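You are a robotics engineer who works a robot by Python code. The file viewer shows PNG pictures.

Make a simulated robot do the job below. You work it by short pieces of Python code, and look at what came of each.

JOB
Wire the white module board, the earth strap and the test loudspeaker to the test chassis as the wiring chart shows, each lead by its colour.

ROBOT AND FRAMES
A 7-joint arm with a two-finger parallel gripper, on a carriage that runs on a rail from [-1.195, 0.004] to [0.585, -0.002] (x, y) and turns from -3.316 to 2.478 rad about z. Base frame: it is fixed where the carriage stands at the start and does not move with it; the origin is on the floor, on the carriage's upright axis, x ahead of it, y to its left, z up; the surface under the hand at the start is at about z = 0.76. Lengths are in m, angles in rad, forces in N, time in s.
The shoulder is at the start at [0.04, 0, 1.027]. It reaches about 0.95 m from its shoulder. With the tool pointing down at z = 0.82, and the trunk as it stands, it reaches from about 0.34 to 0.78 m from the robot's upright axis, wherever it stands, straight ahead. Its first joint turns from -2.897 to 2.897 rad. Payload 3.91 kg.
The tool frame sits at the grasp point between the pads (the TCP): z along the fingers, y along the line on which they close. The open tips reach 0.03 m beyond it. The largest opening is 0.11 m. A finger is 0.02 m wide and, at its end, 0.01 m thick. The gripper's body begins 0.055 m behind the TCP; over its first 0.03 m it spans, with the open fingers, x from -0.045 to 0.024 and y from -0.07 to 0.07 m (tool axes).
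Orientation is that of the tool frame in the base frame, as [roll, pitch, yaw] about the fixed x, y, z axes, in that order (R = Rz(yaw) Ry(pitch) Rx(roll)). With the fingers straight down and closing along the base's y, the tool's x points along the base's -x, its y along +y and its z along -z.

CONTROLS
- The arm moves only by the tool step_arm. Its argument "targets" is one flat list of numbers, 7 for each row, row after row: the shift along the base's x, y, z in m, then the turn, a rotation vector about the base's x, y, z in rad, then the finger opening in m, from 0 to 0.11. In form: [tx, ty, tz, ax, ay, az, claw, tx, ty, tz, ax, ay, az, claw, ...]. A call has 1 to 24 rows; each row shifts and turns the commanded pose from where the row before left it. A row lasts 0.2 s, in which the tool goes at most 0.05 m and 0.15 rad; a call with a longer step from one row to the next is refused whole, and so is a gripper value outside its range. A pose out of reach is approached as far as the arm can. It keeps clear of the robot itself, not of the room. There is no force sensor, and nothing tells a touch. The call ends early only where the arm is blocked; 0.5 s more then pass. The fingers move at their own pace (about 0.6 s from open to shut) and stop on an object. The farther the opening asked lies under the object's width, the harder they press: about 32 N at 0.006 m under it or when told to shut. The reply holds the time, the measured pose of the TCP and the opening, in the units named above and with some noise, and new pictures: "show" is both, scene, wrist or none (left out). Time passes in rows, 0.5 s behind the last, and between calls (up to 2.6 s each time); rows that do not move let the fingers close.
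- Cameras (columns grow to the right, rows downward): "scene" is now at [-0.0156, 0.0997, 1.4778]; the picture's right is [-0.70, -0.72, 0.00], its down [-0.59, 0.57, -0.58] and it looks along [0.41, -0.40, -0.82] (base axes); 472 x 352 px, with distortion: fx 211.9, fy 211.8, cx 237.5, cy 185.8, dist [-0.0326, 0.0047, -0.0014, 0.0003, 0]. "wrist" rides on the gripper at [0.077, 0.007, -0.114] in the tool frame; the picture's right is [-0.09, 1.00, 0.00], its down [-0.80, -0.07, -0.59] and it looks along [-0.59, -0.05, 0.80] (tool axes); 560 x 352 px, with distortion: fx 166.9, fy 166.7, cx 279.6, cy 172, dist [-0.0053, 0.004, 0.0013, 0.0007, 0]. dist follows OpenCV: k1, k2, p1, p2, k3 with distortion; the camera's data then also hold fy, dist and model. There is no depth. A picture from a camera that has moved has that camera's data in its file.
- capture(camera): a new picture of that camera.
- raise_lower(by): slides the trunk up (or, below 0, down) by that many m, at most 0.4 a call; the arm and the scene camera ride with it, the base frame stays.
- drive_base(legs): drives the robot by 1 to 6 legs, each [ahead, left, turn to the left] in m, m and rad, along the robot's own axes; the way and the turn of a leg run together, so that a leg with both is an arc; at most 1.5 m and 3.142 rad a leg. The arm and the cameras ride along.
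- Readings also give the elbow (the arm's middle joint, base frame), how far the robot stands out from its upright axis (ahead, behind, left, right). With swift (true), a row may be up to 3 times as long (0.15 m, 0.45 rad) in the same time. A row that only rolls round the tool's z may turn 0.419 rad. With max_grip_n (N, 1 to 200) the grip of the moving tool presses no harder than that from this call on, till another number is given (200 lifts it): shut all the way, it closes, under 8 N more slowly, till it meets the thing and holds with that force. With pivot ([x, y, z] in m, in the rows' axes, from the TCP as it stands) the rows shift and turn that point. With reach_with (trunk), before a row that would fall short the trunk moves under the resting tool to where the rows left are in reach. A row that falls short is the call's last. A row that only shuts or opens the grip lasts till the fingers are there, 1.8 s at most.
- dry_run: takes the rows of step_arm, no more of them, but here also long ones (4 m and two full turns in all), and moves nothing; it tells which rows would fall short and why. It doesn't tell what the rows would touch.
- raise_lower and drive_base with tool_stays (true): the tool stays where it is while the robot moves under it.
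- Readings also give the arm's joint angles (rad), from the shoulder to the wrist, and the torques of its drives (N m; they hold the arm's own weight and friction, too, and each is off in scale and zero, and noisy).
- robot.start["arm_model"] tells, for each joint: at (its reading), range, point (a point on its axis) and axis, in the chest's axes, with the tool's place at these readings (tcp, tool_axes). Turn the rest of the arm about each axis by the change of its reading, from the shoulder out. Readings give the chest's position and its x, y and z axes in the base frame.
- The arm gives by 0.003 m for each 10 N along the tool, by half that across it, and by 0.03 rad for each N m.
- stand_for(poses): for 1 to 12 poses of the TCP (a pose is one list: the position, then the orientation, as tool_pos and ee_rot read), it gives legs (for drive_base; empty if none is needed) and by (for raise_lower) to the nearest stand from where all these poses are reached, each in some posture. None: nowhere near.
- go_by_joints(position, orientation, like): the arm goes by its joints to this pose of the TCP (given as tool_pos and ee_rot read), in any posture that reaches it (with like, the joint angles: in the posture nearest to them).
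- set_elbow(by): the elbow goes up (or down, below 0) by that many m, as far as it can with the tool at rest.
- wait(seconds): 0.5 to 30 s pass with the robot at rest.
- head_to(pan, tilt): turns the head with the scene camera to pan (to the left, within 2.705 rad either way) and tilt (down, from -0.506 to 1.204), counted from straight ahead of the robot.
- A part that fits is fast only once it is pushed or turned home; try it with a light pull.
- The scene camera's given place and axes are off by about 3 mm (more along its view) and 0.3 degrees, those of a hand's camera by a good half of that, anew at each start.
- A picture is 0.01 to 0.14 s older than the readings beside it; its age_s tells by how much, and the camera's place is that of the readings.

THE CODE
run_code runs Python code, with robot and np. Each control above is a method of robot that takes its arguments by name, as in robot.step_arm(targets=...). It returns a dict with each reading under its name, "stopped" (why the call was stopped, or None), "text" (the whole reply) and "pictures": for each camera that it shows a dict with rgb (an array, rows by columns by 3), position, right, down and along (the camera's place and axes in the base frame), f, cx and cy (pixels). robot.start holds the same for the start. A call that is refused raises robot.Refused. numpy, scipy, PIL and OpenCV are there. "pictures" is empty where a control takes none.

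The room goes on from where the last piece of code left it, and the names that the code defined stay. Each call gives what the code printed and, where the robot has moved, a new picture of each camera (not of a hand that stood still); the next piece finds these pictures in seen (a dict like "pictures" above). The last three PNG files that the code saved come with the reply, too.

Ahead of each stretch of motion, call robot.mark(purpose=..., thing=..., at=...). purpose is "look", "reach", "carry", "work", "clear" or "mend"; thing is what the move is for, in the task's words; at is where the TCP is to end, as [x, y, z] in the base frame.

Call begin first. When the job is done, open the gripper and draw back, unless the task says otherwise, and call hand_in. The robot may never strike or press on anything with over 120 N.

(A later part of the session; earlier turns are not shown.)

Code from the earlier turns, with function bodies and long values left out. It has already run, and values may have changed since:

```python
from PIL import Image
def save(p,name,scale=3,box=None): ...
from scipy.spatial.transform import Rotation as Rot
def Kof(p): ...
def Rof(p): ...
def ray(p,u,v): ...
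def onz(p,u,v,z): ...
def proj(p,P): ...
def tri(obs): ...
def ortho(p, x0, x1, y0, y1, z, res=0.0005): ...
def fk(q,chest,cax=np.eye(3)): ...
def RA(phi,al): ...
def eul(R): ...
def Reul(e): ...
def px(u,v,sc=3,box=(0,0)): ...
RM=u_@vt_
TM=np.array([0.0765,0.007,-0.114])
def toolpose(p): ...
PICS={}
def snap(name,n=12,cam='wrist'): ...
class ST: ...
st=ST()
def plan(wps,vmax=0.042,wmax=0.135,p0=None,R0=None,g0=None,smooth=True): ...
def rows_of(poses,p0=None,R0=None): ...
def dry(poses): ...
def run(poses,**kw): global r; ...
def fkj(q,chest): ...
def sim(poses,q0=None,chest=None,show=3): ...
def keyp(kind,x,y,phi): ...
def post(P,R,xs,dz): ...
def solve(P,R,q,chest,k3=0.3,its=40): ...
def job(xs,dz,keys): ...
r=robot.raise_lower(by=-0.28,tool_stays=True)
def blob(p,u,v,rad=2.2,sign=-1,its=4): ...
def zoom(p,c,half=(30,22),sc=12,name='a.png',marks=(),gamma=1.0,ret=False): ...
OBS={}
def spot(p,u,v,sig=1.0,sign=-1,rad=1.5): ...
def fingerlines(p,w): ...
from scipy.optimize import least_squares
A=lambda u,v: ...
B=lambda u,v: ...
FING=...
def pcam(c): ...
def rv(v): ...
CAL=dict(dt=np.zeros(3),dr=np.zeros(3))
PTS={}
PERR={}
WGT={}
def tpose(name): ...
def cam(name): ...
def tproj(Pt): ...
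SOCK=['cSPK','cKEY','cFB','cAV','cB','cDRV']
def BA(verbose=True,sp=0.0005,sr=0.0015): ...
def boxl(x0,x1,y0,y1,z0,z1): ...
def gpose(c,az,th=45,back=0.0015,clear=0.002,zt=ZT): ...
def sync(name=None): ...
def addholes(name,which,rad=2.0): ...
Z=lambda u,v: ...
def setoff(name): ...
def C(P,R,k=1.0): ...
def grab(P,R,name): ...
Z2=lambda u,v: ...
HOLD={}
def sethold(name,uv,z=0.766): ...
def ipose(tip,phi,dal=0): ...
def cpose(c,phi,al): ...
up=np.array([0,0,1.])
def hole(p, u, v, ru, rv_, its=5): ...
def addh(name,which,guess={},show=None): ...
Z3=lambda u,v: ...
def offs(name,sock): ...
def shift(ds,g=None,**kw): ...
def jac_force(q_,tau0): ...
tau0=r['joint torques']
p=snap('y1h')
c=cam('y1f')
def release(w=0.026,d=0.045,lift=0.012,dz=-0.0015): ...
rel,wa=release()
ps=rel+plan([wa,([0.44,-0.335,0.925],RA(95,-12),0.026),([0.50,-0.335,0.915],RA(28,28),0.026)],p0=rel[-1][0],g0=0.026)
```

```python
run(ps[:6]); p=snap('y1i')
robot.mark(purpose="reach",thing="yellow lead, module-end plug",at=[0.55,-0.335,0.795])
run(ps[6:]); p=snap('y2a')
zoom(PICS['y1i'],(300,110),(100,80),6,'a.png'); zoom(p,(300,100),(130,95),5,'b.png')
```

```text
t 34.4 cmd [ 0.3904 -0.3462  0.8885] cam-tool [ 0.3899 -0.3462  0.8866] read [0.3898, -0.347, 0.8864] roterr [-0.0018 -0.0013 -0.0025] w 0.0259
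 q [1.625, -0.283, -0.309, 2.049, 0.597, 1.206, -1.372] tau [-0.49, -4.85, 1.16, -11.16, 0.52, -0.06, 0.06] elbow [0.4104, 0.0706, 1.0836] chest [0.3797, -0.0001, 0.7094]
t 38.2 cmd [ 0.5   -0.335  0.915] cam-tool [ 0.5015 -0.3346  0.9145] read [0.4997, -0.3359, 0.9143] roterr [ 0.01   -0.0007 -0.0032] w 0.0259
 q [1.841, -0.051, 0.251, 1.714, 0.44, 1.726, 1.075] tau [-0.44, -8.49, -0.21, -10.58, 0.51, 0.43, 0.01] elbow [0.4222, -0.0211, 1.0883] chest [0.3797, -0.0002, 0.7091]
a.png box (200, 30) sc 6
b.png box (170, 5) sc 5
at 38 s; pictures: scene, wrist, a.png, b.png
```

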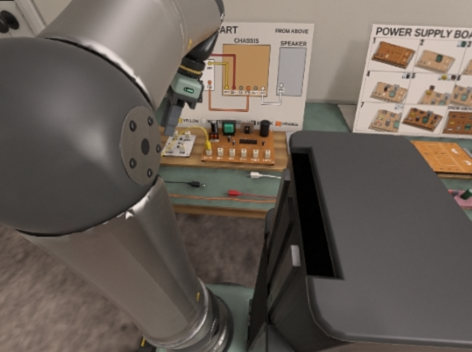

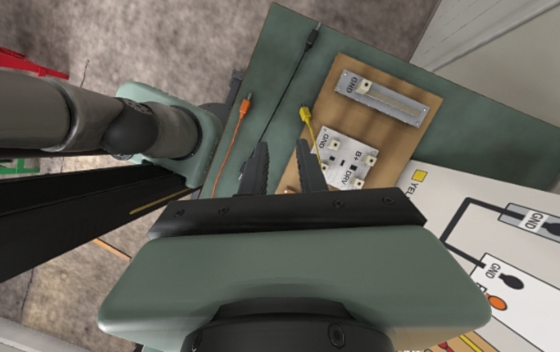

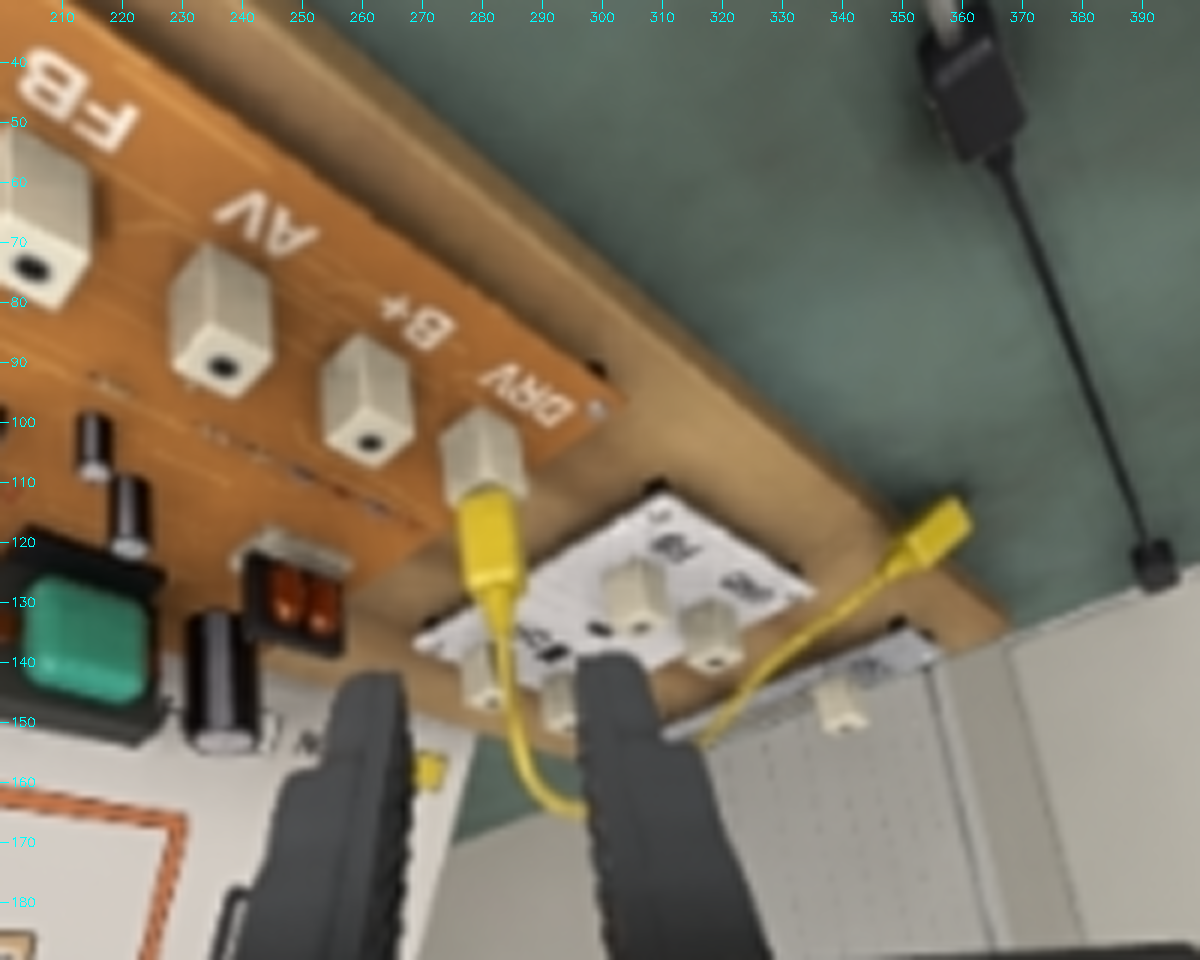

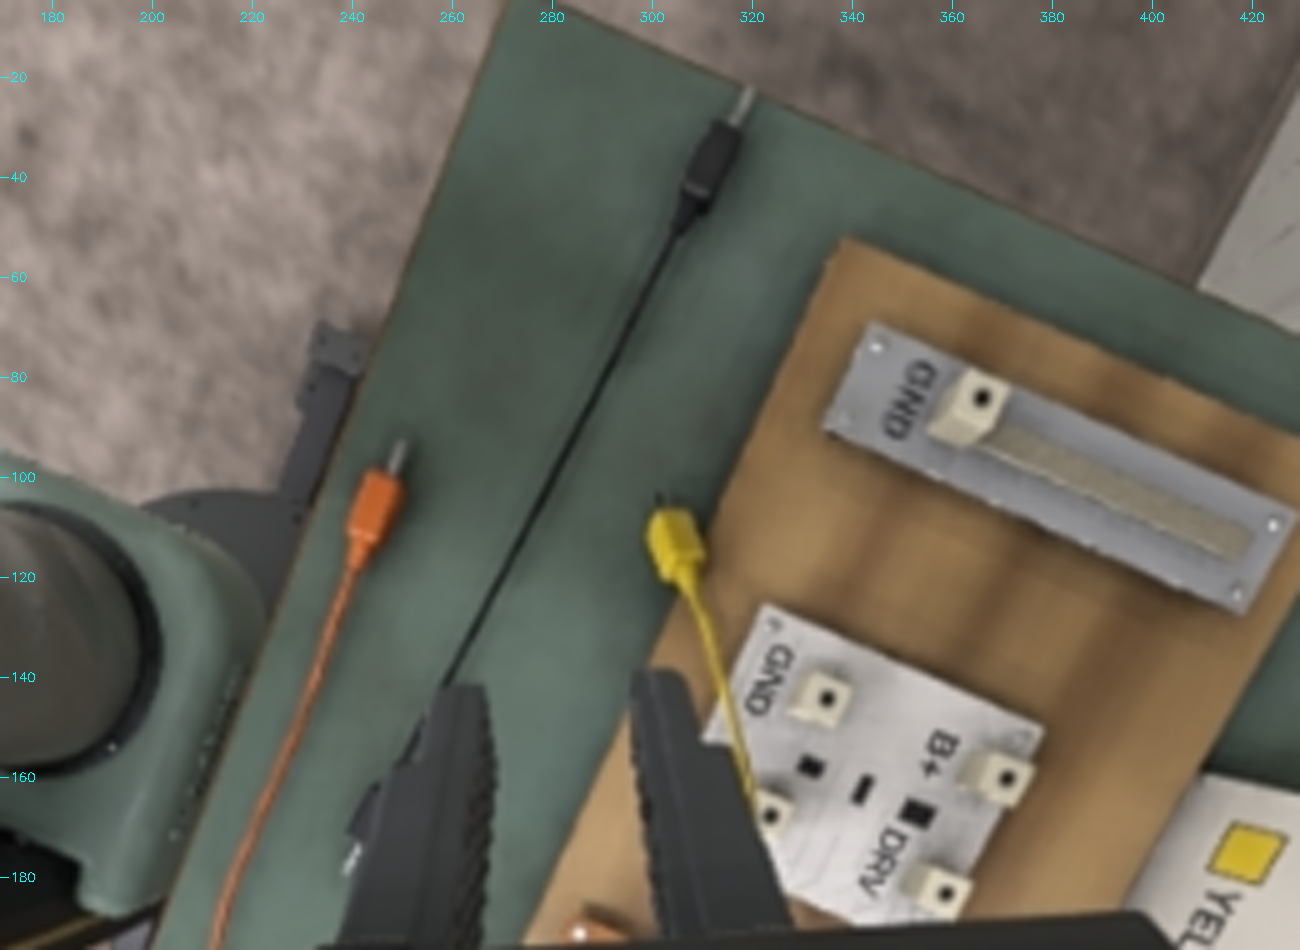

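```python
Zb=lambda u,v:px(u,v,5,(170,5)); Za=lambda u,v:px(u,v,6,(200,30))
for n,uv in dict(eGND=Zb(982,397),mGND=Zb(827,698),mFB=Zb(770,815),mB=Zb(1007,778),mDRV=Zb(946,892)).items():
    OBS['y2a',n]=spot(PICS['y2a'],*uv); print(n,onz(cam('y2a'),*OBS['y2a',n],0.7982))
OBS['y2a','k_ye']=Zb(1247,853); OBS['y1i','k_ye']=Za(428,771); WGT['y1i','k_ye']=1
addh('y1i',['cFB','cAV','cB'])
for n,uv in dict(mFB=Za(641,628),mGND=Za(716,662),eGND=Za(849,724),mDRV=Za(493,702)).items():
    OBS['y1i',n]=spot(PICS['y1i'],*uv,sig=(0.6,1.0),rad=1.0); WGT['y1i',n]=0.5
SOCK2=['mFB','mGND','mB','mDRV','eGND','sSPK']
def BA(verbose=True,sp=0.001,sr=0.003):
    names=sorted({n for _,n in OBS}); names=[n for n in names if sum(1 for (a,b) in OBS if b==n and a!='v1')>=2 or n in SOCK+SOCK2]
    pics=sorted({a for a,n in OBS if n in names}); obs=[(pics.index(a),names.index(n),uv,WGT.get((a,n),0.5 if n.startswith('k_') else 0.25)) for (a,n),uv in OBS.items() if n in names]
    X0=[]
    for n in names:
        if n in PTS: X0.append(PTS[n]); continue
        o=[(cam(a),*uv) for (a,b),uv in OBS.items() if b==n and a!='v1']
        X0.append(tri(o)[0] if len(o)>1 else onz(*o[0],0.7985))
    TP=[toolpose(PICS[a]) for a in pics]; pi=np.array([o[0] for o in obs]);ni=np.array([o[1] for o in obs]);UV=np.array([o[2] for o in obs]);SG=np.array([o[3] for o in obs])
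    T=np.array([t for t,_ in TP]);RR=np.array([R for _,R in TP]); si=[names.index(n) for n in SOCK]; s2=[names.index(n) for n in SOCK2]
    FUV=np.array([f[1] for f in FING])
    def res(x,full=False):
        dt,dr,gap=x[:3]*1e-3,x[3:6]*1e-3,x[6]*1e-3; X=x[7:7+3*len(names)].reshape(-1,3)*1e-3; E=x[7+3*len(names):].reshape(-1,6)*1e-3
        Rm=rv(dr)@RM; R=Rot.from_rotvec(E[:,3:]).as_matrix()@RR; t=T+E[:,:3]
        Pt=np.einsum('nij,ni->nj',R[pi],X[ni]-t[pi]); e=pcam((Pt-TM-dt)@Rm)-UV
        F=np.array([[f[0][0],f[0][1]*(f[0][2]+gap)/2,0.03] for f in FING]); ef=pcam((F-TM-dt)@Rm)-FUV
        if full: return e,ef
        Sx=X[si]; line=(Sx[2:]-2*Sx[1:-1]+Sx[:-2]).ravel()/0.0001; lev=(Sx[1:,2]-Sx[:-1,2])/0.0001; lev2=(X[s2,2]-Sx[-1,2])/0.001; lev3=np.diff(X[s2[:4],2])/0.0001
        return np.r_[(e/SG[:,None]).ravel(),(ef/np.array([0.8,1.5])).ravel(),dt/0.002,dr/0.003,gap/0.002,(E[:,:3]/sp).ravel(),(E[:,3:]/sr).ravel(),line,lev,lev2,lev3]
    x0=np.r_[CAL['dt']*1e3,CAL['dr']*1e3,1.2,np.ravel(X0)*1e3,np.ravel([PERR.get(a,np.zeros(6)) for a in pics])*1e3]
    o=least_squares(res,x0,loss='soft_l1',f_scale=2.0,ftol=1e-6); x=o.x
    sd=np.sqrt(np.diag(np.linalg.inv(o.jac.T@o.jac)))
    CAL['dt'],CAL['dr']=x[:3]*1e-3,x[3:6]*1e-3
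    for i,n in enumerate(names): PTS[n]=x[7+3*i:10+3*i]*1e-3
    for i,a in enumerate(pics): PERR[a]=x[7+3*len(names)+6*i:][:6]*1e-3
    e,ef=res(x,True)
    if verbose:
        print('dt',x[:3],sd[:3],'dr',x[3:6],sd[3:6],'gap',x[6]); print('rms',np.sqrt((e**2).mean()))
        for i,n in enumerate(names):
            if not n.startswith('k_'): print(n,PTS[n],np.round(sd[7+3*i:10+3*i],1))
        for a in list(PICS)[-3:]:
            if a in PERR: print(a,np.round(PERR[a]*1e3,1))
    for o_,ee in zip(obs,e):
        if np.abs(ee).max()>max(0.7,2*o_[3]): print('big',pics[o_[0]],names[o_[1]],ee)
BA()
zoom(PICS['y2a'],(305,116),(20,22),20,'a.png',gamma=0.7); zoom(PICS['y1i'],(350,121),(22,20),20,'b.png',gamma=0.7)
```

```text
eGND [ 0.6407 -0.3968  0.7982]
mGND [ 0.5492 -0.3942  0.7982]
mFB [ 0.5112 -0.3943  0.7982]
mB [ 0.549  -0.4525  0.7982]
mDRV [ 0.5108 -0.4523  0.7982]
cFB [204.85  74.36] d [0.02 0.1 ]
cAV [236.77  90.79] d [-0.02  0.06]
cB [261.24 103.42] d [-0.12  0.01]
dt [ 1.4076 -2.0582  0.4619] [0.5167 0.4109 0.6861] dr [ 1.198  -0.9282  1.3895] [1.7973 1.7198 1.9987] gap 1.4413207741315976
rms 0.07639513860862064
cAV [ 0.3704 -0.3792  0.7989] [0.4 0.5 0.5]
cB [ 0.4024 -0.3793  0.7989] [0.4 0.4 0.5]
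cDRV [ 0.4344 -0.3795  0.7989] [0.4 0.4 0.5]
cFB [ 0.3385 -0.3791  0.7989] [0.5 0.5 0.5]
cKEY [ 0.3065 -0.3789  0.7989] [0.6 0.5 0.5]
cSPK [ 0.2746 -0.3788  0.7989] [0.7 0.6 0.5]
eGND [ 0.6398 -0.3971  0.7991] [1.1 0.8 1. ]
mB [ 0.5484 -0.4529  0.7987] [0.8 0.8 0.6]
mDRV [ 0.5103 -0.4528  0.7987] [0.6 0.6 0.6]
mFB [ 0.5106 -0.3948  0.7987] [0.7 0.7 0.6]
mGND [ 0.5486 -0.3947  0.7987] [0.7 0.7 0.6]
sSPK [ 0.1963 -0.3905  0.7989] [1.1 1.  1.1]
screw [ 0.4491 -0.3584  0.7811] [0.5 0.5 0.7]
t_blk [ 0.4299 -0.2759  0.7662] [0.5 0.6 0.7]
y1h [ 0.3 -0.1 -0.9  0.1 -0.1 -0.4]
y1i [-0.1  0.3  0.2  0.1 -0.3 -0.1]
y2a [-0.4 -0.4  0.2 -0.4  0.5 -0.1]
a.png box (285, 94) sc 20
b.png box (328, 101) sc 20
at 38 s; pictures: a.png, b.png
```

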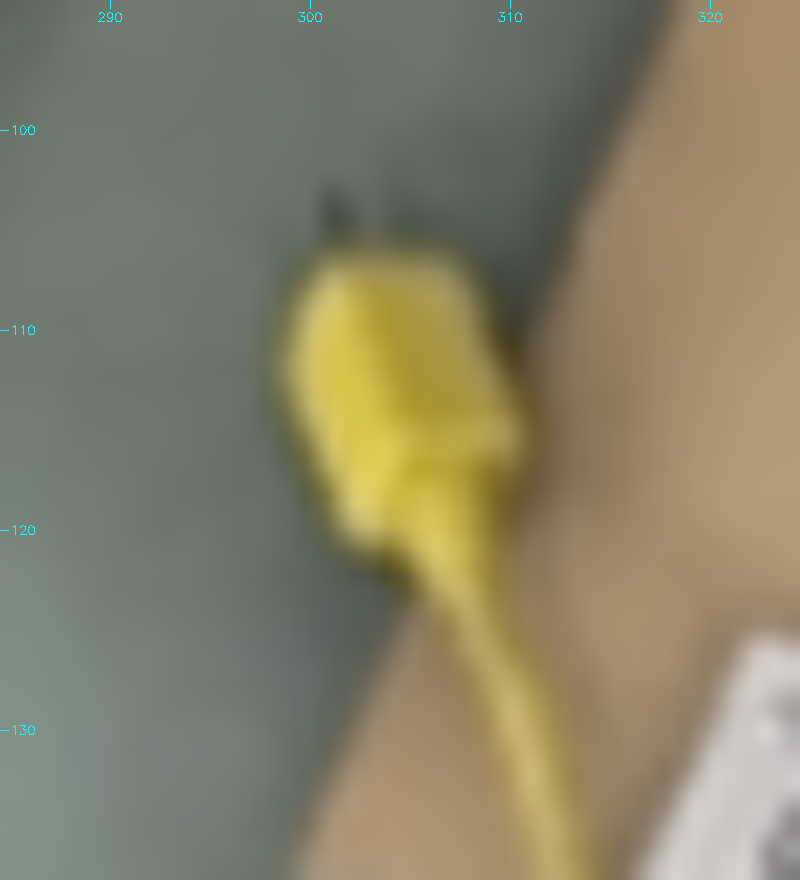

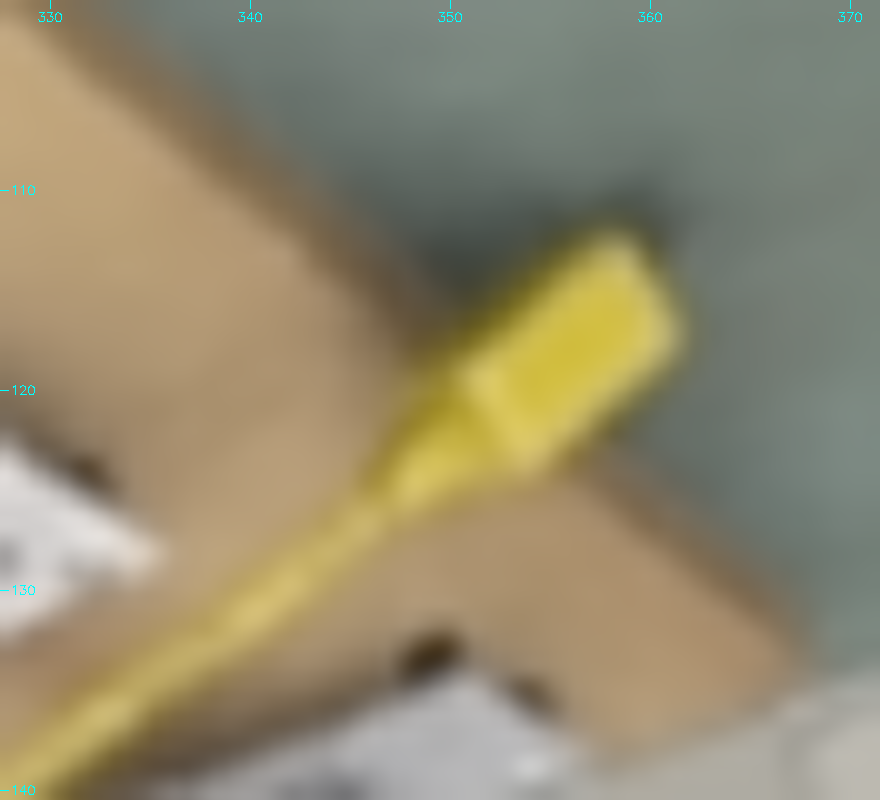

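```python
HB,HL,LT,LR=0.0056,0.0106,0.0252,-0.0205
def Rplug(az,pitch,roll):
    # x = pin axis; pitch>0: pin points down
    return Rot.from_euler('ZYX',[az,pitch,roll],degrees=True).as_matrix()
CORN=np.array([[sx*HL,sy*HB,sz*HB] for sx in(1,-1) for sy in(1,-1) for sz in(1,-1)])
def pluglines(c,R,cm):
    L=[]
    for i in range(8):
        for j in range(i):
            if (CORN[i]!=CORN[j]).sum()==1: L.append(proj(cm,CORN[[i,j]]@R.T+c))
    L.append(proj(cm,np.array([[HL,0,0],[LT,0,0]])@R.T+c)); L.append(proj(cm,np.array([[-HL,0,0],[LR,0,0]])@R.T+c)); return L
def fitplug(obs,x0,flat=False,prior=None):
    cs={a:cam(a) for a in obs}
    def res(x):
        c=x[:3]*1e-3;R=Rplug(*x[3:]);e=[]
        for a,l in obs.items():
            for k,uv in l:
                if k=='tip': e+=list((proj(cs[a],c+R[:,0]*LT)[0]-uv)/0.6)
                elif k=='rel': e+=list((proj(cs[a],c+R[:,0]*LR)[0]-uv)/0.9)
                elif k=='mid': e+=list((proj(cs[a],c)[0]-uv)/0.5)
                elif k=='base': e+=list((proj(cs[a],c+R[:,0]*HL)[0]-uv)/0.5)
                else:
                    d=proj(cs[a],CORN@R.T+c)-uv; e+=list(d[np.argmin((d**2).sum(1))]/0.6)
        if flat: e+=[(x[2]-766.2)/0.1,x[4]/0.1,x[5]/0.1]
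        if prior is not None: e+=list(prior(c,R))
        return np.r_[e,(x[3:]-np.array(x0[3:]))/60]
    o=least_squares(res,np.r_[np.array(x0[:3])*1e3,x0[3:]]); x=o.x; sd=np.sqrt(np.diag(np.linalg.inv(o.jac.T@o.jac)))
    c=x[:3]*1e-3;R=Rplug(*x[3:]); print('plug',c,'az,pitch,roll',np.round(x[3:],1),'sd',np.round(sd,1),'cost',round(o.cost,1),'tip',c+R[:,0]*LT,'lowest corner',(CORN@R.T+c)[:,2].min().round(4)); return c,R,x[3:]
def showplug(c,R,names,fn='a.png',half=20,sc=14,gamma=0.7):
    Image.fromarray(np.hstack([zoom(PICS[a],proj(cam(a),c)[0],(half,half),sc,marks=pluglines(c,R,cam(a)),gamma=gamma,ret=True) for a in names])).save(fn)
ob={'y2a':[('tip',(301.1,102.8)),('rel',(306.7,123.2)),('c',(301.5,106.2)),('c',(304.5,115.3)),('c',(307.3,106.4)),('c',(310.6,115.4)),('c',(298.4,112)),('c',(301.9,120.8))],
    'y1i':[('rel',(346.3,126)),('c',(358.7,112.2)),('c',(361.8,117)),('c',(353.8,124)),('c',(351,119))],
    'y1h':[('tip',(361.7,136)),('rel',(344,151.5))]}
for roll in (-30,30):
    cY,RY,aY=fitplug(ob,[0.565,-0.338,0.773,40,25,roll])
showplug(cY,RY,['y2a','y1i','y1h'])
c=cam('y2a'); print('board edge',[onz(c,*uv,0.772) for uv in [(318,94),(311,113),(299,137)]])
```

```text
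plug [ 0.576  -0.3362  0.7751] az,pitch,roll [ 38.3  36.2 -67. ] sd [0.4 0.3 0.5 1.3 1.1 3.1] cost 6.5 tip [ 0.592  -0.3236  0.7602] lowest corner 0.7629
plug [ 0.576  -0.3362  0.7751] az,pitch,roll [38.3 36.2 22.9] sd [0.4 0.3 0.5 1.3 1.1 3.1] cost 6.4 tip [ 0.592  -0.3236  0.7602] lowest corner 0.7629
board edge [array([ 0.6119, -0.3427,  0.772 ]), array([ 0.5815, -0.3448,  0.772 ]), array([ 0.5396, -0.3427,  0.772 ])]
at 38 s; pictures: a.png
```

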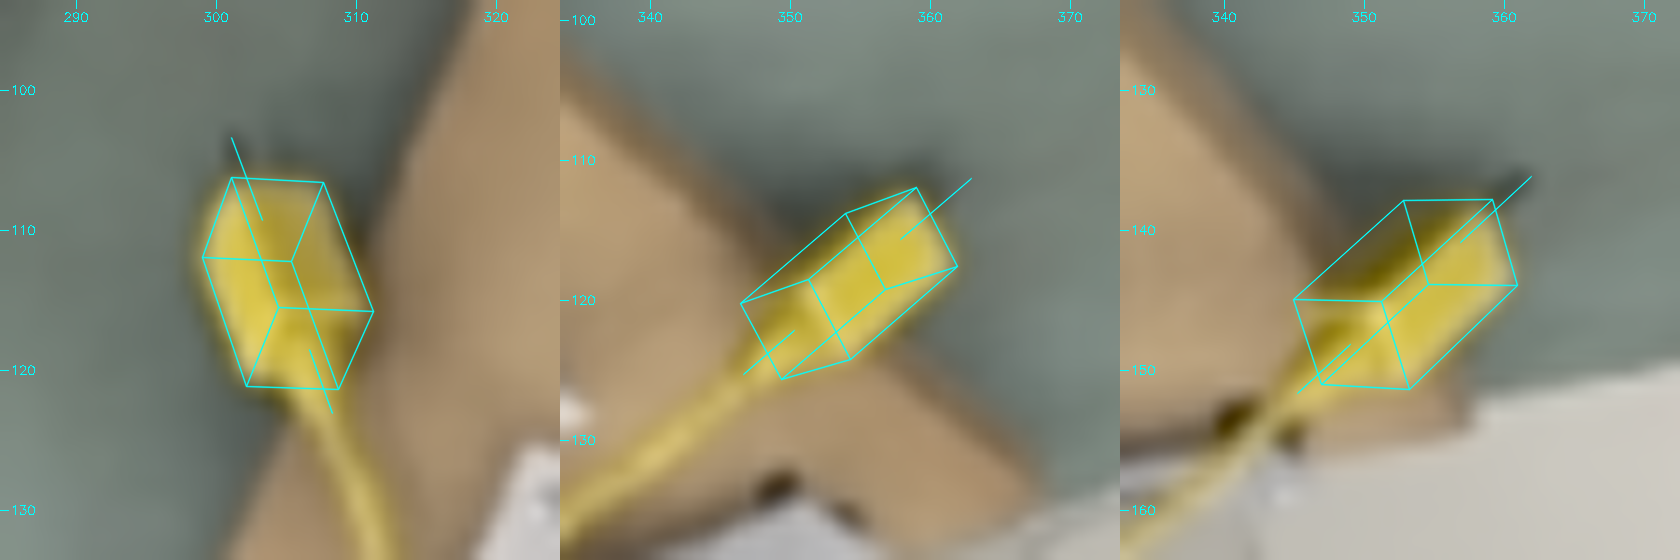

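```python
def gpose2(c,az,pitch,roll=0,th=45,back=0.002,zlow=0.7735,w=0.024):
    Rp=Rplug(az,pitch,roll); R=Rp@RA(0,th)
    h=np.array([np.cos(np.radians(az)),np.sin(np.radians(az)),0])
    P=np.array(c)-R@np.array([0,0,0.03])
    P=P-back*R[:,0]
    tips=np.array([[sx*0.01,sy*(w/2+0.008),0.03] for sx in(1,-1) for sy in(1,-1)])@R.T+P
    P=P+R[:,2]*(zlow-tips[:,2].min())/R[2,2]
    return P,R
P,R=gpose2(cY,38.3,36.2,roll=4); print(P,R.T@(cY-P))
setoff('y2a')
Pp=P-0.032*R[:,2]
ps=plan([(Pp,R,0.025)],vmax=0.025); run(ps); p=snap('y2b')
addh('y2b',['eGND']); showplug(cY,RY,['y2b'],half=40,sc=11)
```

```text
[ 0.5716 -0.3416  0.8057] [ 0.002  -0.      0.0313]
off [ 1.1  0.  -0.3] [ 9.6 -0.2 -3.4]
t 39.7 cmd [ 0.5687 -0.3459  0.8373] cam-tool [ 0.5686 -0.3458  0.8351] read [0.5685, -0.3459, 0.835] roterr [ 0.0057 -0.0019 -0.0075] w 0.0259
 q [1.651, -0.002, 0.421, 1.82, 0.134, 1.426, 1.262] tau [-0.72, -9.44, 0.24, -10.13, 0.29, 0.08, 0.0] elbow [0.4312, -0.0369, 1.0894] chest [0.3797, -0.0001, 0.7091]
eGND [374.39 116.71] d [-1.02  0.89]
at 40 s; pictures: scene, wrist, a.png
```

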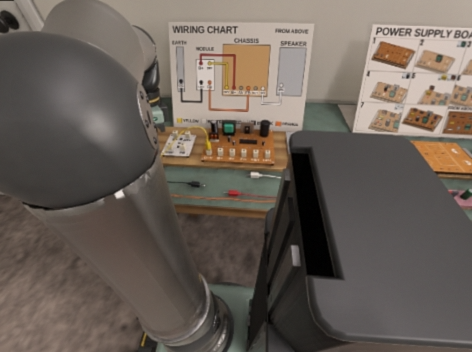

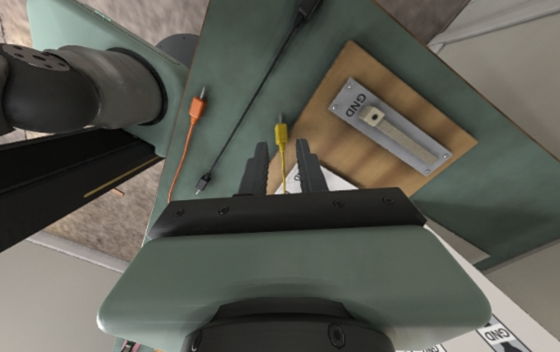

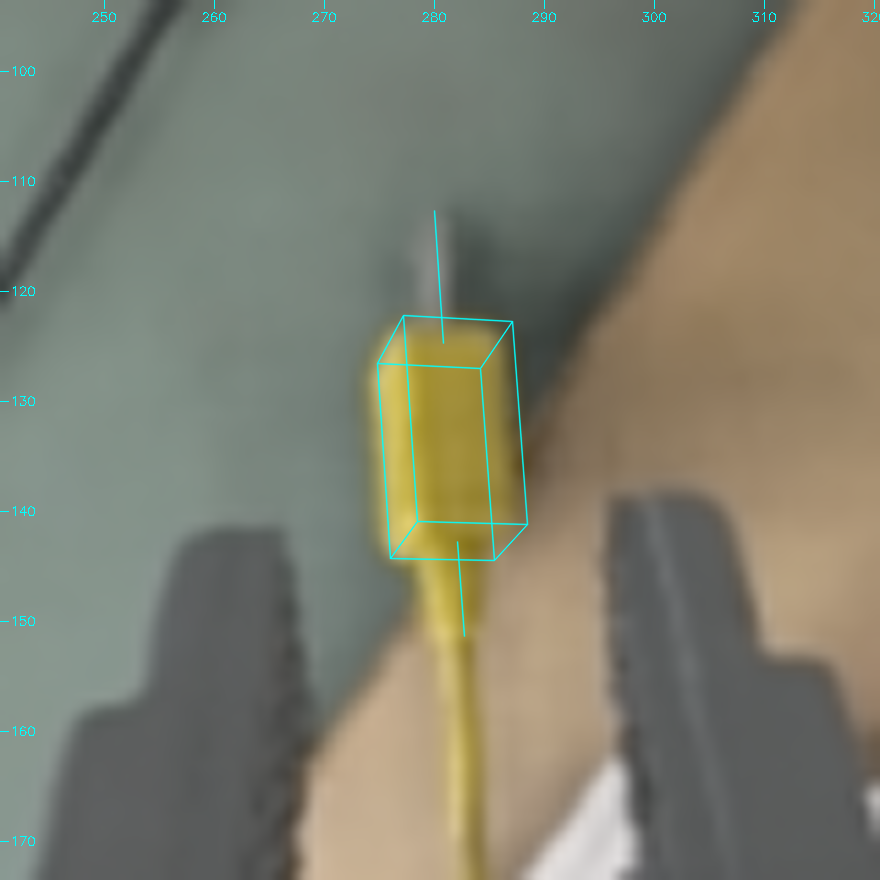

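```python
for n,uv in dict(es1=Zb(877,347),es2=Zb(1273,524),es3=Zb(1237,596)).items():
    OBS['y2a',n]=spot(PICS['y2a'],*uv,sign=1); PTS[n]=onz(cam('y2a'),*OBS['y2a',n],0.781); print(n,PTS[n],proj(cam('y2b'),PTS[n]))
zoom(PICS['y2b'],(400,110),(90,85),6,'a.png'); zoom(PICS['y2b'],(205,140),(30,65),8,'b.png',gamma=0.7); zoom(PICS['y2a'],(340,60),(20,20),14,'c.png')
```

```text
es1 [ 0.6494 -0.3666  0.781 ] [[349.7814  85.5373]]
es2 [ 0.6488 -0.4968  0.781 ] [[445.3609 155.9365]]
es3 [ 0.6267 -0.4977  0.781 ] [[427.4294 171.6934]]
a.png box (310, 25) sc 6
b.png box (175, 75) sc 8
c.png box (320, 40) sc 14
at 40 s; pictures: a.png, b.png, c.png
```

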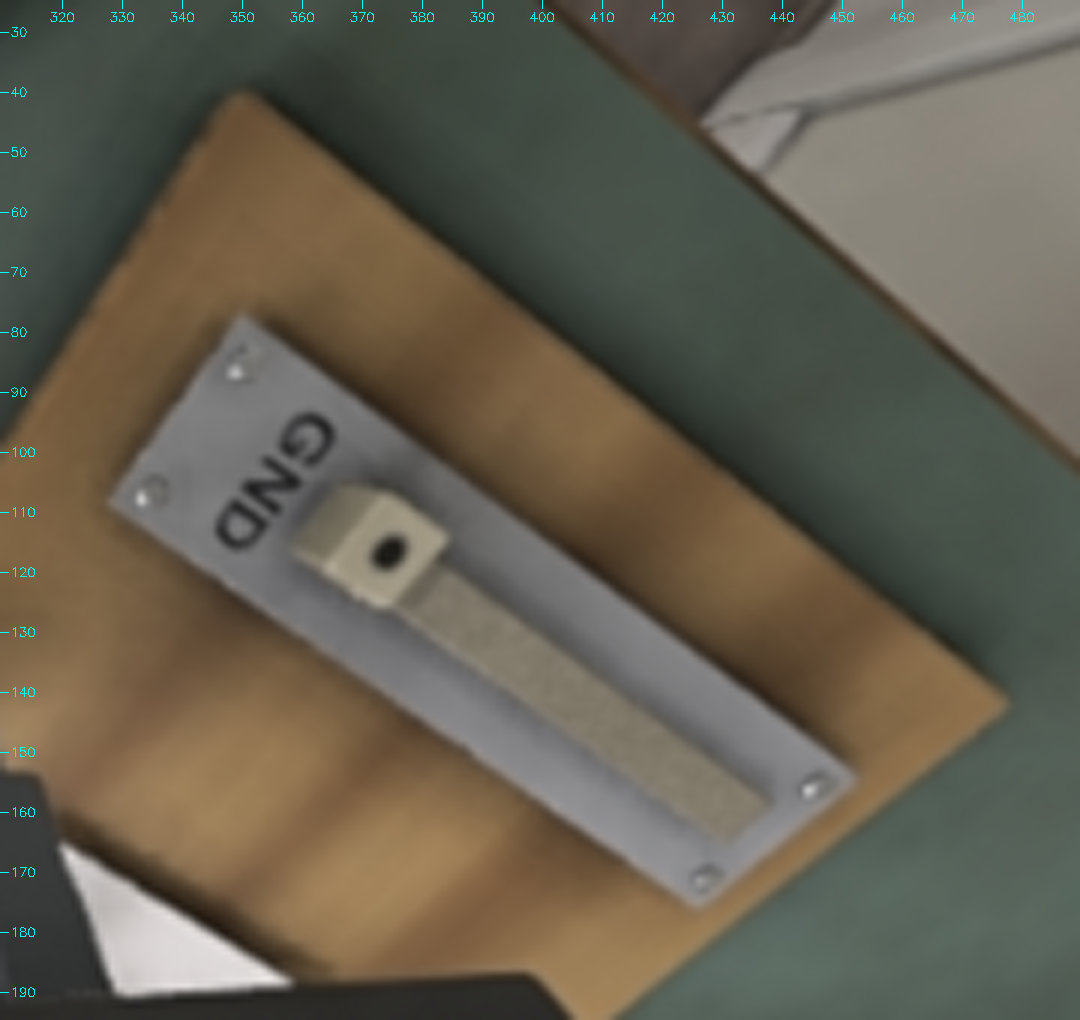

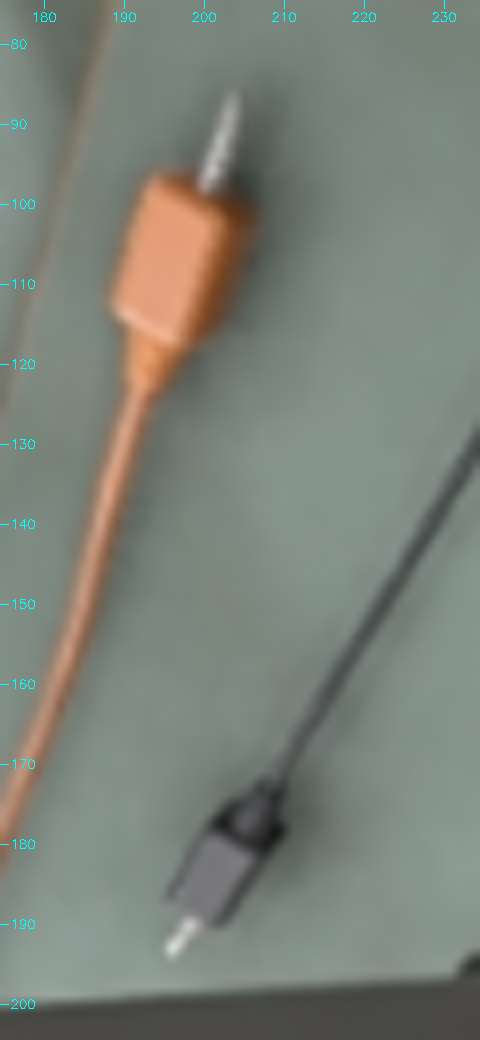

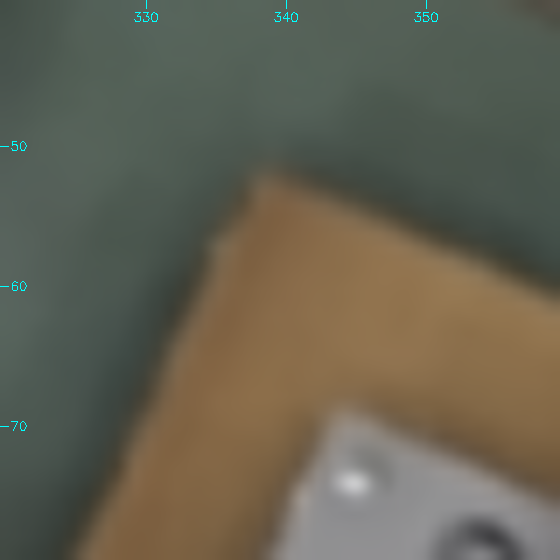

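```python
for n in ['es1','es2','es3']:
    OBS['y2b',n]=spot(PICS['y2b'],*proj(cam('y2b'),PTS[n])[0],sig=1.2,sign=1,rad=2); WGT['y2b',n]=WGT['y2a',n]=0.5
OBS['y2b','t_blk']=px(170,957,8,(175,75)); WGT['y2b','t_blk']=0.5
OBS['y2b','t_or']=px(234,91,8,(175,75)); OBS['y2a','t_or']=Zb(402,438); WGT['y2b','t_or']=WGT['y2a','t_or']=0.5
OBS['y2b','bc']=px(241,87,6,(310,25)); OBS['y2a','bc']=px(264,165,14,(320,40)); OBS['y1h','bc']=(357.6,153.8); WGT['y2b','bc']=WGT['y2a','bc']=0.5; WGT['y1h','bc']=0.8
BA()
ob['y2b']=[('tip',(279.4,113.3)),('rel',(281.8,151.8)),('c',(276.6,123.0)),('c',(286.2,123.2)),('c',(274,127.3)),('c',(275.3,144.3)),('c',(278,141.6)),('c',(287.4,141.5))]
cY,RY,aY=fitplug(ob,[0.576,-0.336,0.775,38,36,23]); showplug(cY,RY,['y2a','y1i','y2b'],half=24,sc=11)
```

```text
dt [ 1.4595 -2.0046  0.5025] [0.5087 0.4042 0.6555] dr [ 1.3408 -1.2919  1.268 ] [1.7287 1.6834 1.9527] gap 1.4408865624801006
rms 0.10549731842935213
bc [ 0.6791 -0.3449  0.7703] [1.2 0.8 1.9]
cAV [ 0.3704 -0.3791  0.7989] [0.4 0.4 0.5]
cB [ 0.4024 -0.3792  0.799 ] [0.4 0.4 0.5]
cDRV [ 0.4344 -0.3794  0.799 ] [0.4 0.4 0.5]
cFB [ 0.3385 -0.379   0.7989] [0.5 0.5 0.5]
cKEY [ 0.3066 -0.3788  0.7989] [0.6 0.5 0.5]
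cSPK [ 0.2746 -0.3787  0.7989] [0.7 0.6 0.5]
eGND [ 0.6392 -0.3969  0.7994] [0.8 0.7 0.9]
es1 [ 0.6485 -0.3663  0.7818] [1.1 0.9 2.4]
es2 [ 0.6485 -0.4966  0.7807] [1.2 2.  2.3]
es3 [ 0.6268 -0.4979  0.782 ] [1.  2.  2.3]
mB [ 0.5482 -0.4529  0.7988] [0.7 0.7 0.6]
mDRV [ 0.5102 -0.4528  0.7988] [0.5 0.6 0.6]
mFB [ 0.5104 -0.3948  0.7988] [0.6 0.6 0.6]
mGND [ 0.5483 -0.3947  0.7988] [0.7 0.6 0.6]
sSPK [ 0.1963 -0.3905  0.799 ] [1.1 0.9 1.1]
screw [ 0.4491 -0.3583  0.7811] [0.5 0.5 0.7]
t_blk [ 0.4299 -0.2758  0.7662] [0.5 0.5 0.7]
t_or [ 0.5743 -0.2396  0.7642] [0.9 1.3 2.6]
y1i [-0.1  0.3  0.1  0.1 -0.3 -0.3]
y2a [-0.6 -0.4 -0.1 -1.4  1.1  0.7]
y2b [ 0.4 -0.3 -0.3  1.1  0.1  0.3]
plug [ 0.5756 -0.3361  0.7753] az,pitch,roll [38.4 36.3 23.1] sd [0.2 0.2 0.4 0.9 1.  2.2] cost 6.9 tip [ 0.5915 -0.3235  0.7604] lowest corner 0.7631
at 40 s; pictures: a.png
```

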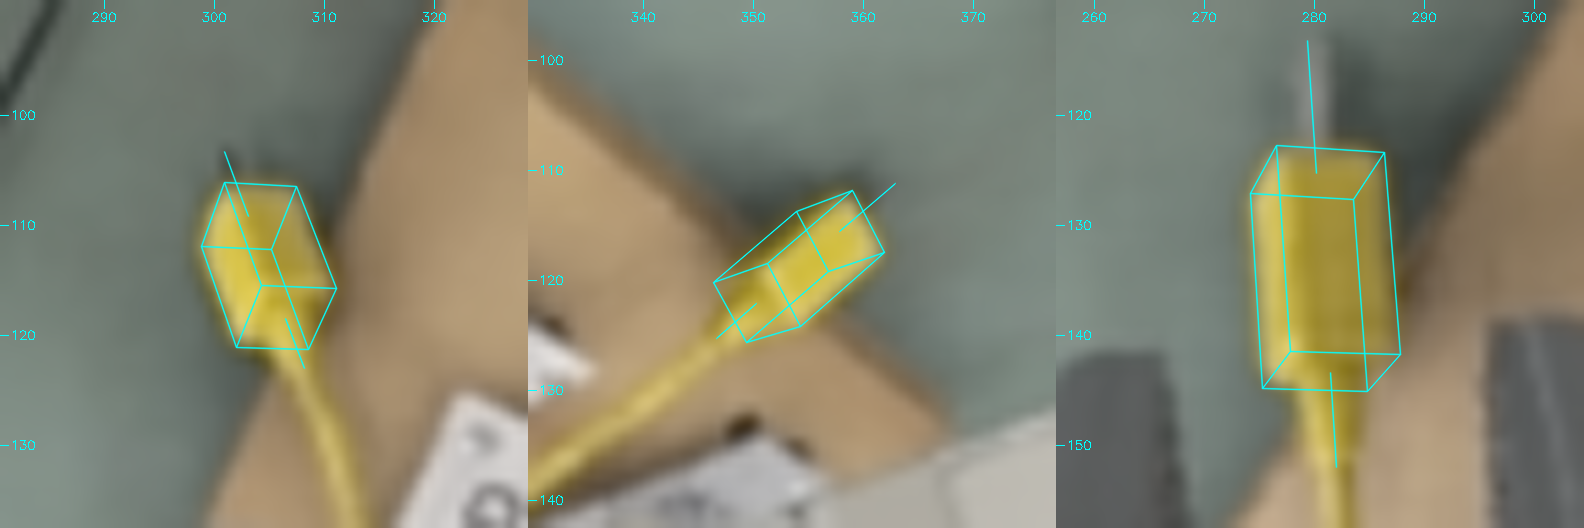

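```python
setoff('y2b')
P,R=gpose2(cY,38.4,36.3,roll=4,zlow=0.7726,back=0.002); print(P,R.T@(cY-P))
p=grab(P,R,'y2c'); addh('y2c',['eGND'])
for n in ['es1','es2','es3']:
    OBS['y2c',n]=spot(p,*proj(cam('y2c'),PTS[n])[0],sig=1.3,sign=1,rad=2.5); WGT['y2c',n]=0.6
BA(False); setoff('y2c')
showplug(cY,RY,['y2c'],half=28,sc=16); zoom(p,(282,150),(28,28),16,'b.png',gamma=0.7)
```

```text
off [ 0.3 -0.2 -2.5] [ 6.8 -1.7 -7.2]
[ 0.5713 -0.3413  0.8048] [0.002  0.     0.0302]
t 41.1 cmd [ 0.5709 -0.3412  0.8074] cam-tool [ 0.5722 -0.3397  0.8063] read [0.571, -0.341, 0.8052] roterr [ 0.0064  0.0029 -0.0058] w 0.011
 q [1.634, 0.0, 0.419, 1.901, 0.127, 1.339, 1.26] tau [-0.07, -8.86, -0.25, -10.32, 0.19, -0.03, 0.01] elbow [0.4314, -0.0372, 1.0877] chest [0.3797, 0.0, 0.7091]
eGND [394.02 131.49] d [-0.03 -1.2 ]
big y2b es3 [-1.478   0.4268]
off [ 0.9  0.7 -1.3] [ 6.5  3.2 -4.8]
b.png box (254, 122) sc 16
at 41 s; pictures: scene, wrist, a.png, b.png
```

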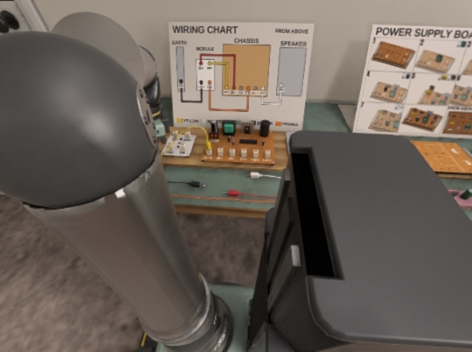

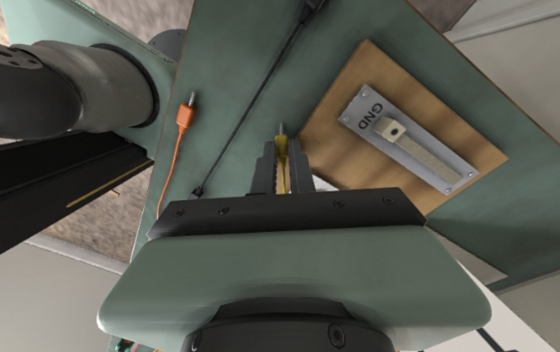

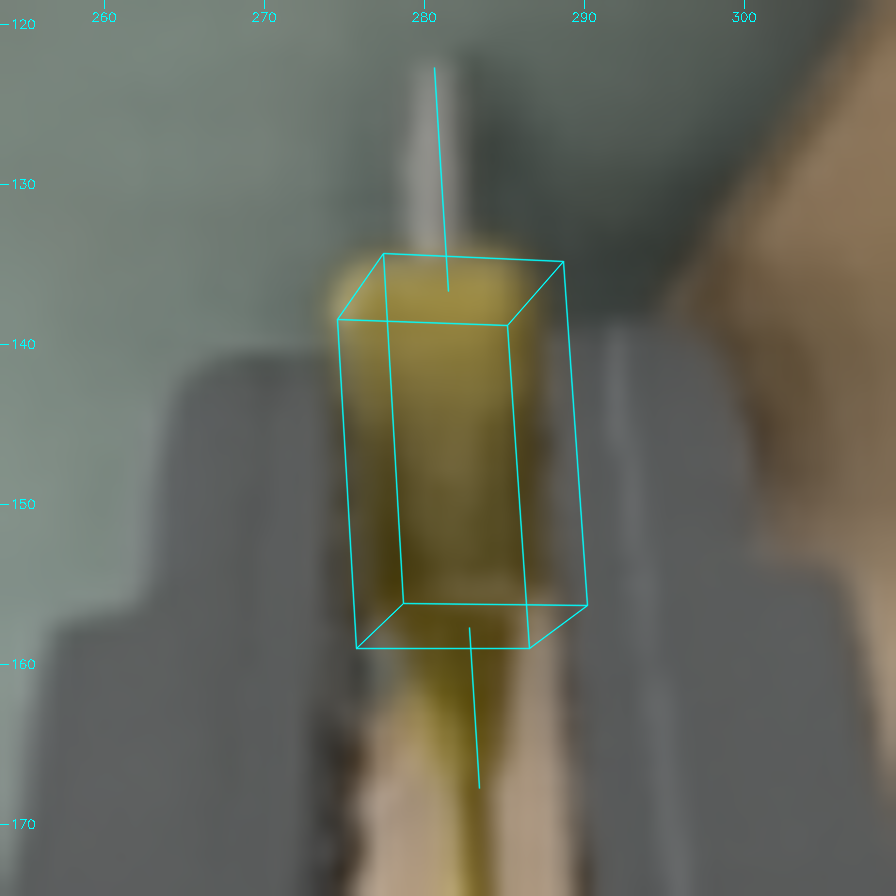

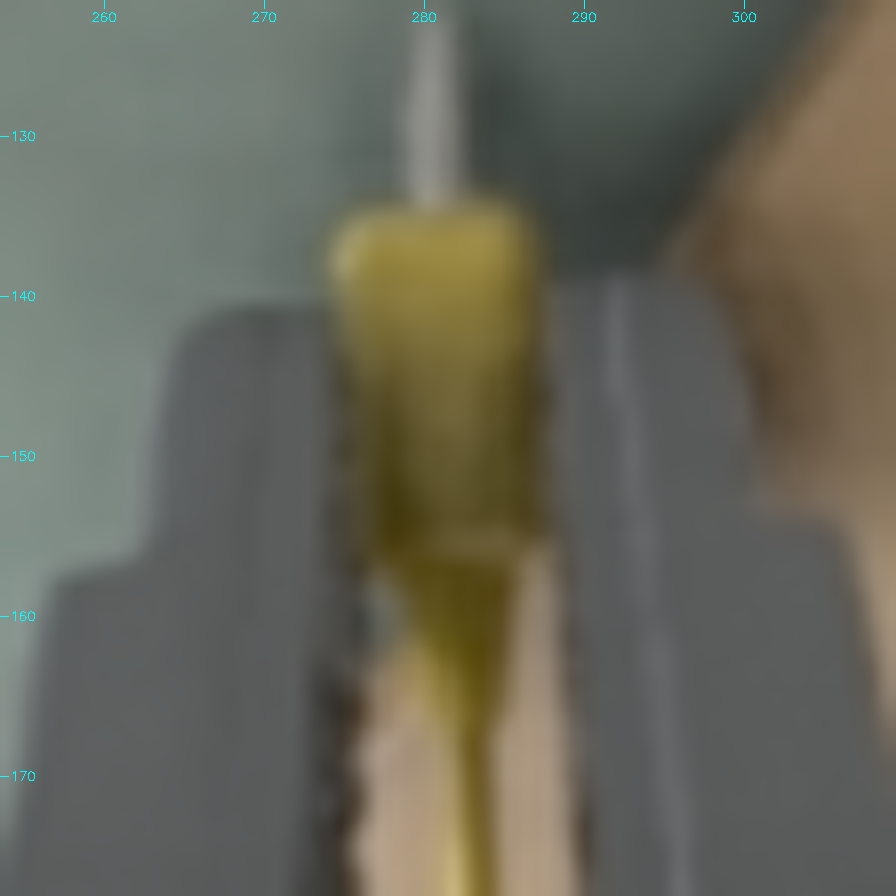

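```python
def sethold2(name,uv,z,axis):
    c=cam(name);t,R=tpose(name); X=onz(c,*uv,z); HOLD['tip']=R.T@(X-t)
    a=R.T@axis; a[1]=0; a/=np.linalg.norm(a); HOLD['ax']=a; HOLD['uv']=np.array(uv)
    HOLD['th']=np.degrees(np.arctan2(a[2],a[0])); print('hold',HOLD,'relief px',tproj(HOLD['tip']-a*(LT-LR)))
sethold2('y2c',(280.3,122.5),0.7607,RY[:,0])
S=PTS['mDRV']
wps=[(*cpose([0.563,-0.344,0.808],36,0),0),(*cpose([0.537,-0.388,0.842],28,-25),0),(*cpose([0.515,-0.44,0.842],21,-43),0),(*ipose(S+0.007*up,20),0)]
ps=plan(wps,vmax=0.022,wmax=0.11); sim(ps,show=6); dry(ps)
robot.mark(purpose="carry",thing="yellow lead to module DRV",at=list(map(float,ipose(S-0.0145*up,20)[0])))
run(ps); p=snap('y2d'); zoom(p,(283,125),(80,60),8,'a.png')
```

```text
hold {'tip': array([0.0192, 0.0003, 0.0488]), 'ax': array([0.7102, 0.    , 0.704 ]), 'uv': array([280.3, 122.5]), 'th': np.float64(44.74938059726322)} relief px [[283.2998 167.6906]]
0 [ 1.61 -0.05  0.4   1.87  0.07  1.34  1.28] dq 0.06 wrist [ 0.56 -0.35  1.03] elb [ 0.43 -0.02  1.09]
6 [ 1.39  0.05  0.39  1.74 -0.56  1.45  1.79] dq 0.11 wrist [ 0.64 -0.35  1.05] elb [ 0.44 -0.05  1.09]
9 [ 1.29  0.21  0.33  1.69 -0.82  1.54  1.98] dq 0.06 wrist [ 0.67 -0.4   1.  ] elb [ 0.46 -0.11  1.07]
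dry 10 every row is in reach
t 43.6 cmd [ 0.53   -0.4452  0.8537] cam-tool [ 0.5317 -0.4436  0.8523] read [0.5293, -0.4445, 0.8516] roterr [-0.002  -0.0014 -0.0039] w 0.011
 q [1.539, 0.237, 0.632, 1.693, -0.878, 1.581, 2.033] tau [-0.18, -12.66, 1.44, -9.96, -0.34, 0.37, 0.06] elbow [0.4428, -0.1204, 1.0691] chest [0.3797, -0.0001, 0.7091]
a.png box (203, 65) sc 8
at 44 s; pictures: scene, wrist, a.png
```

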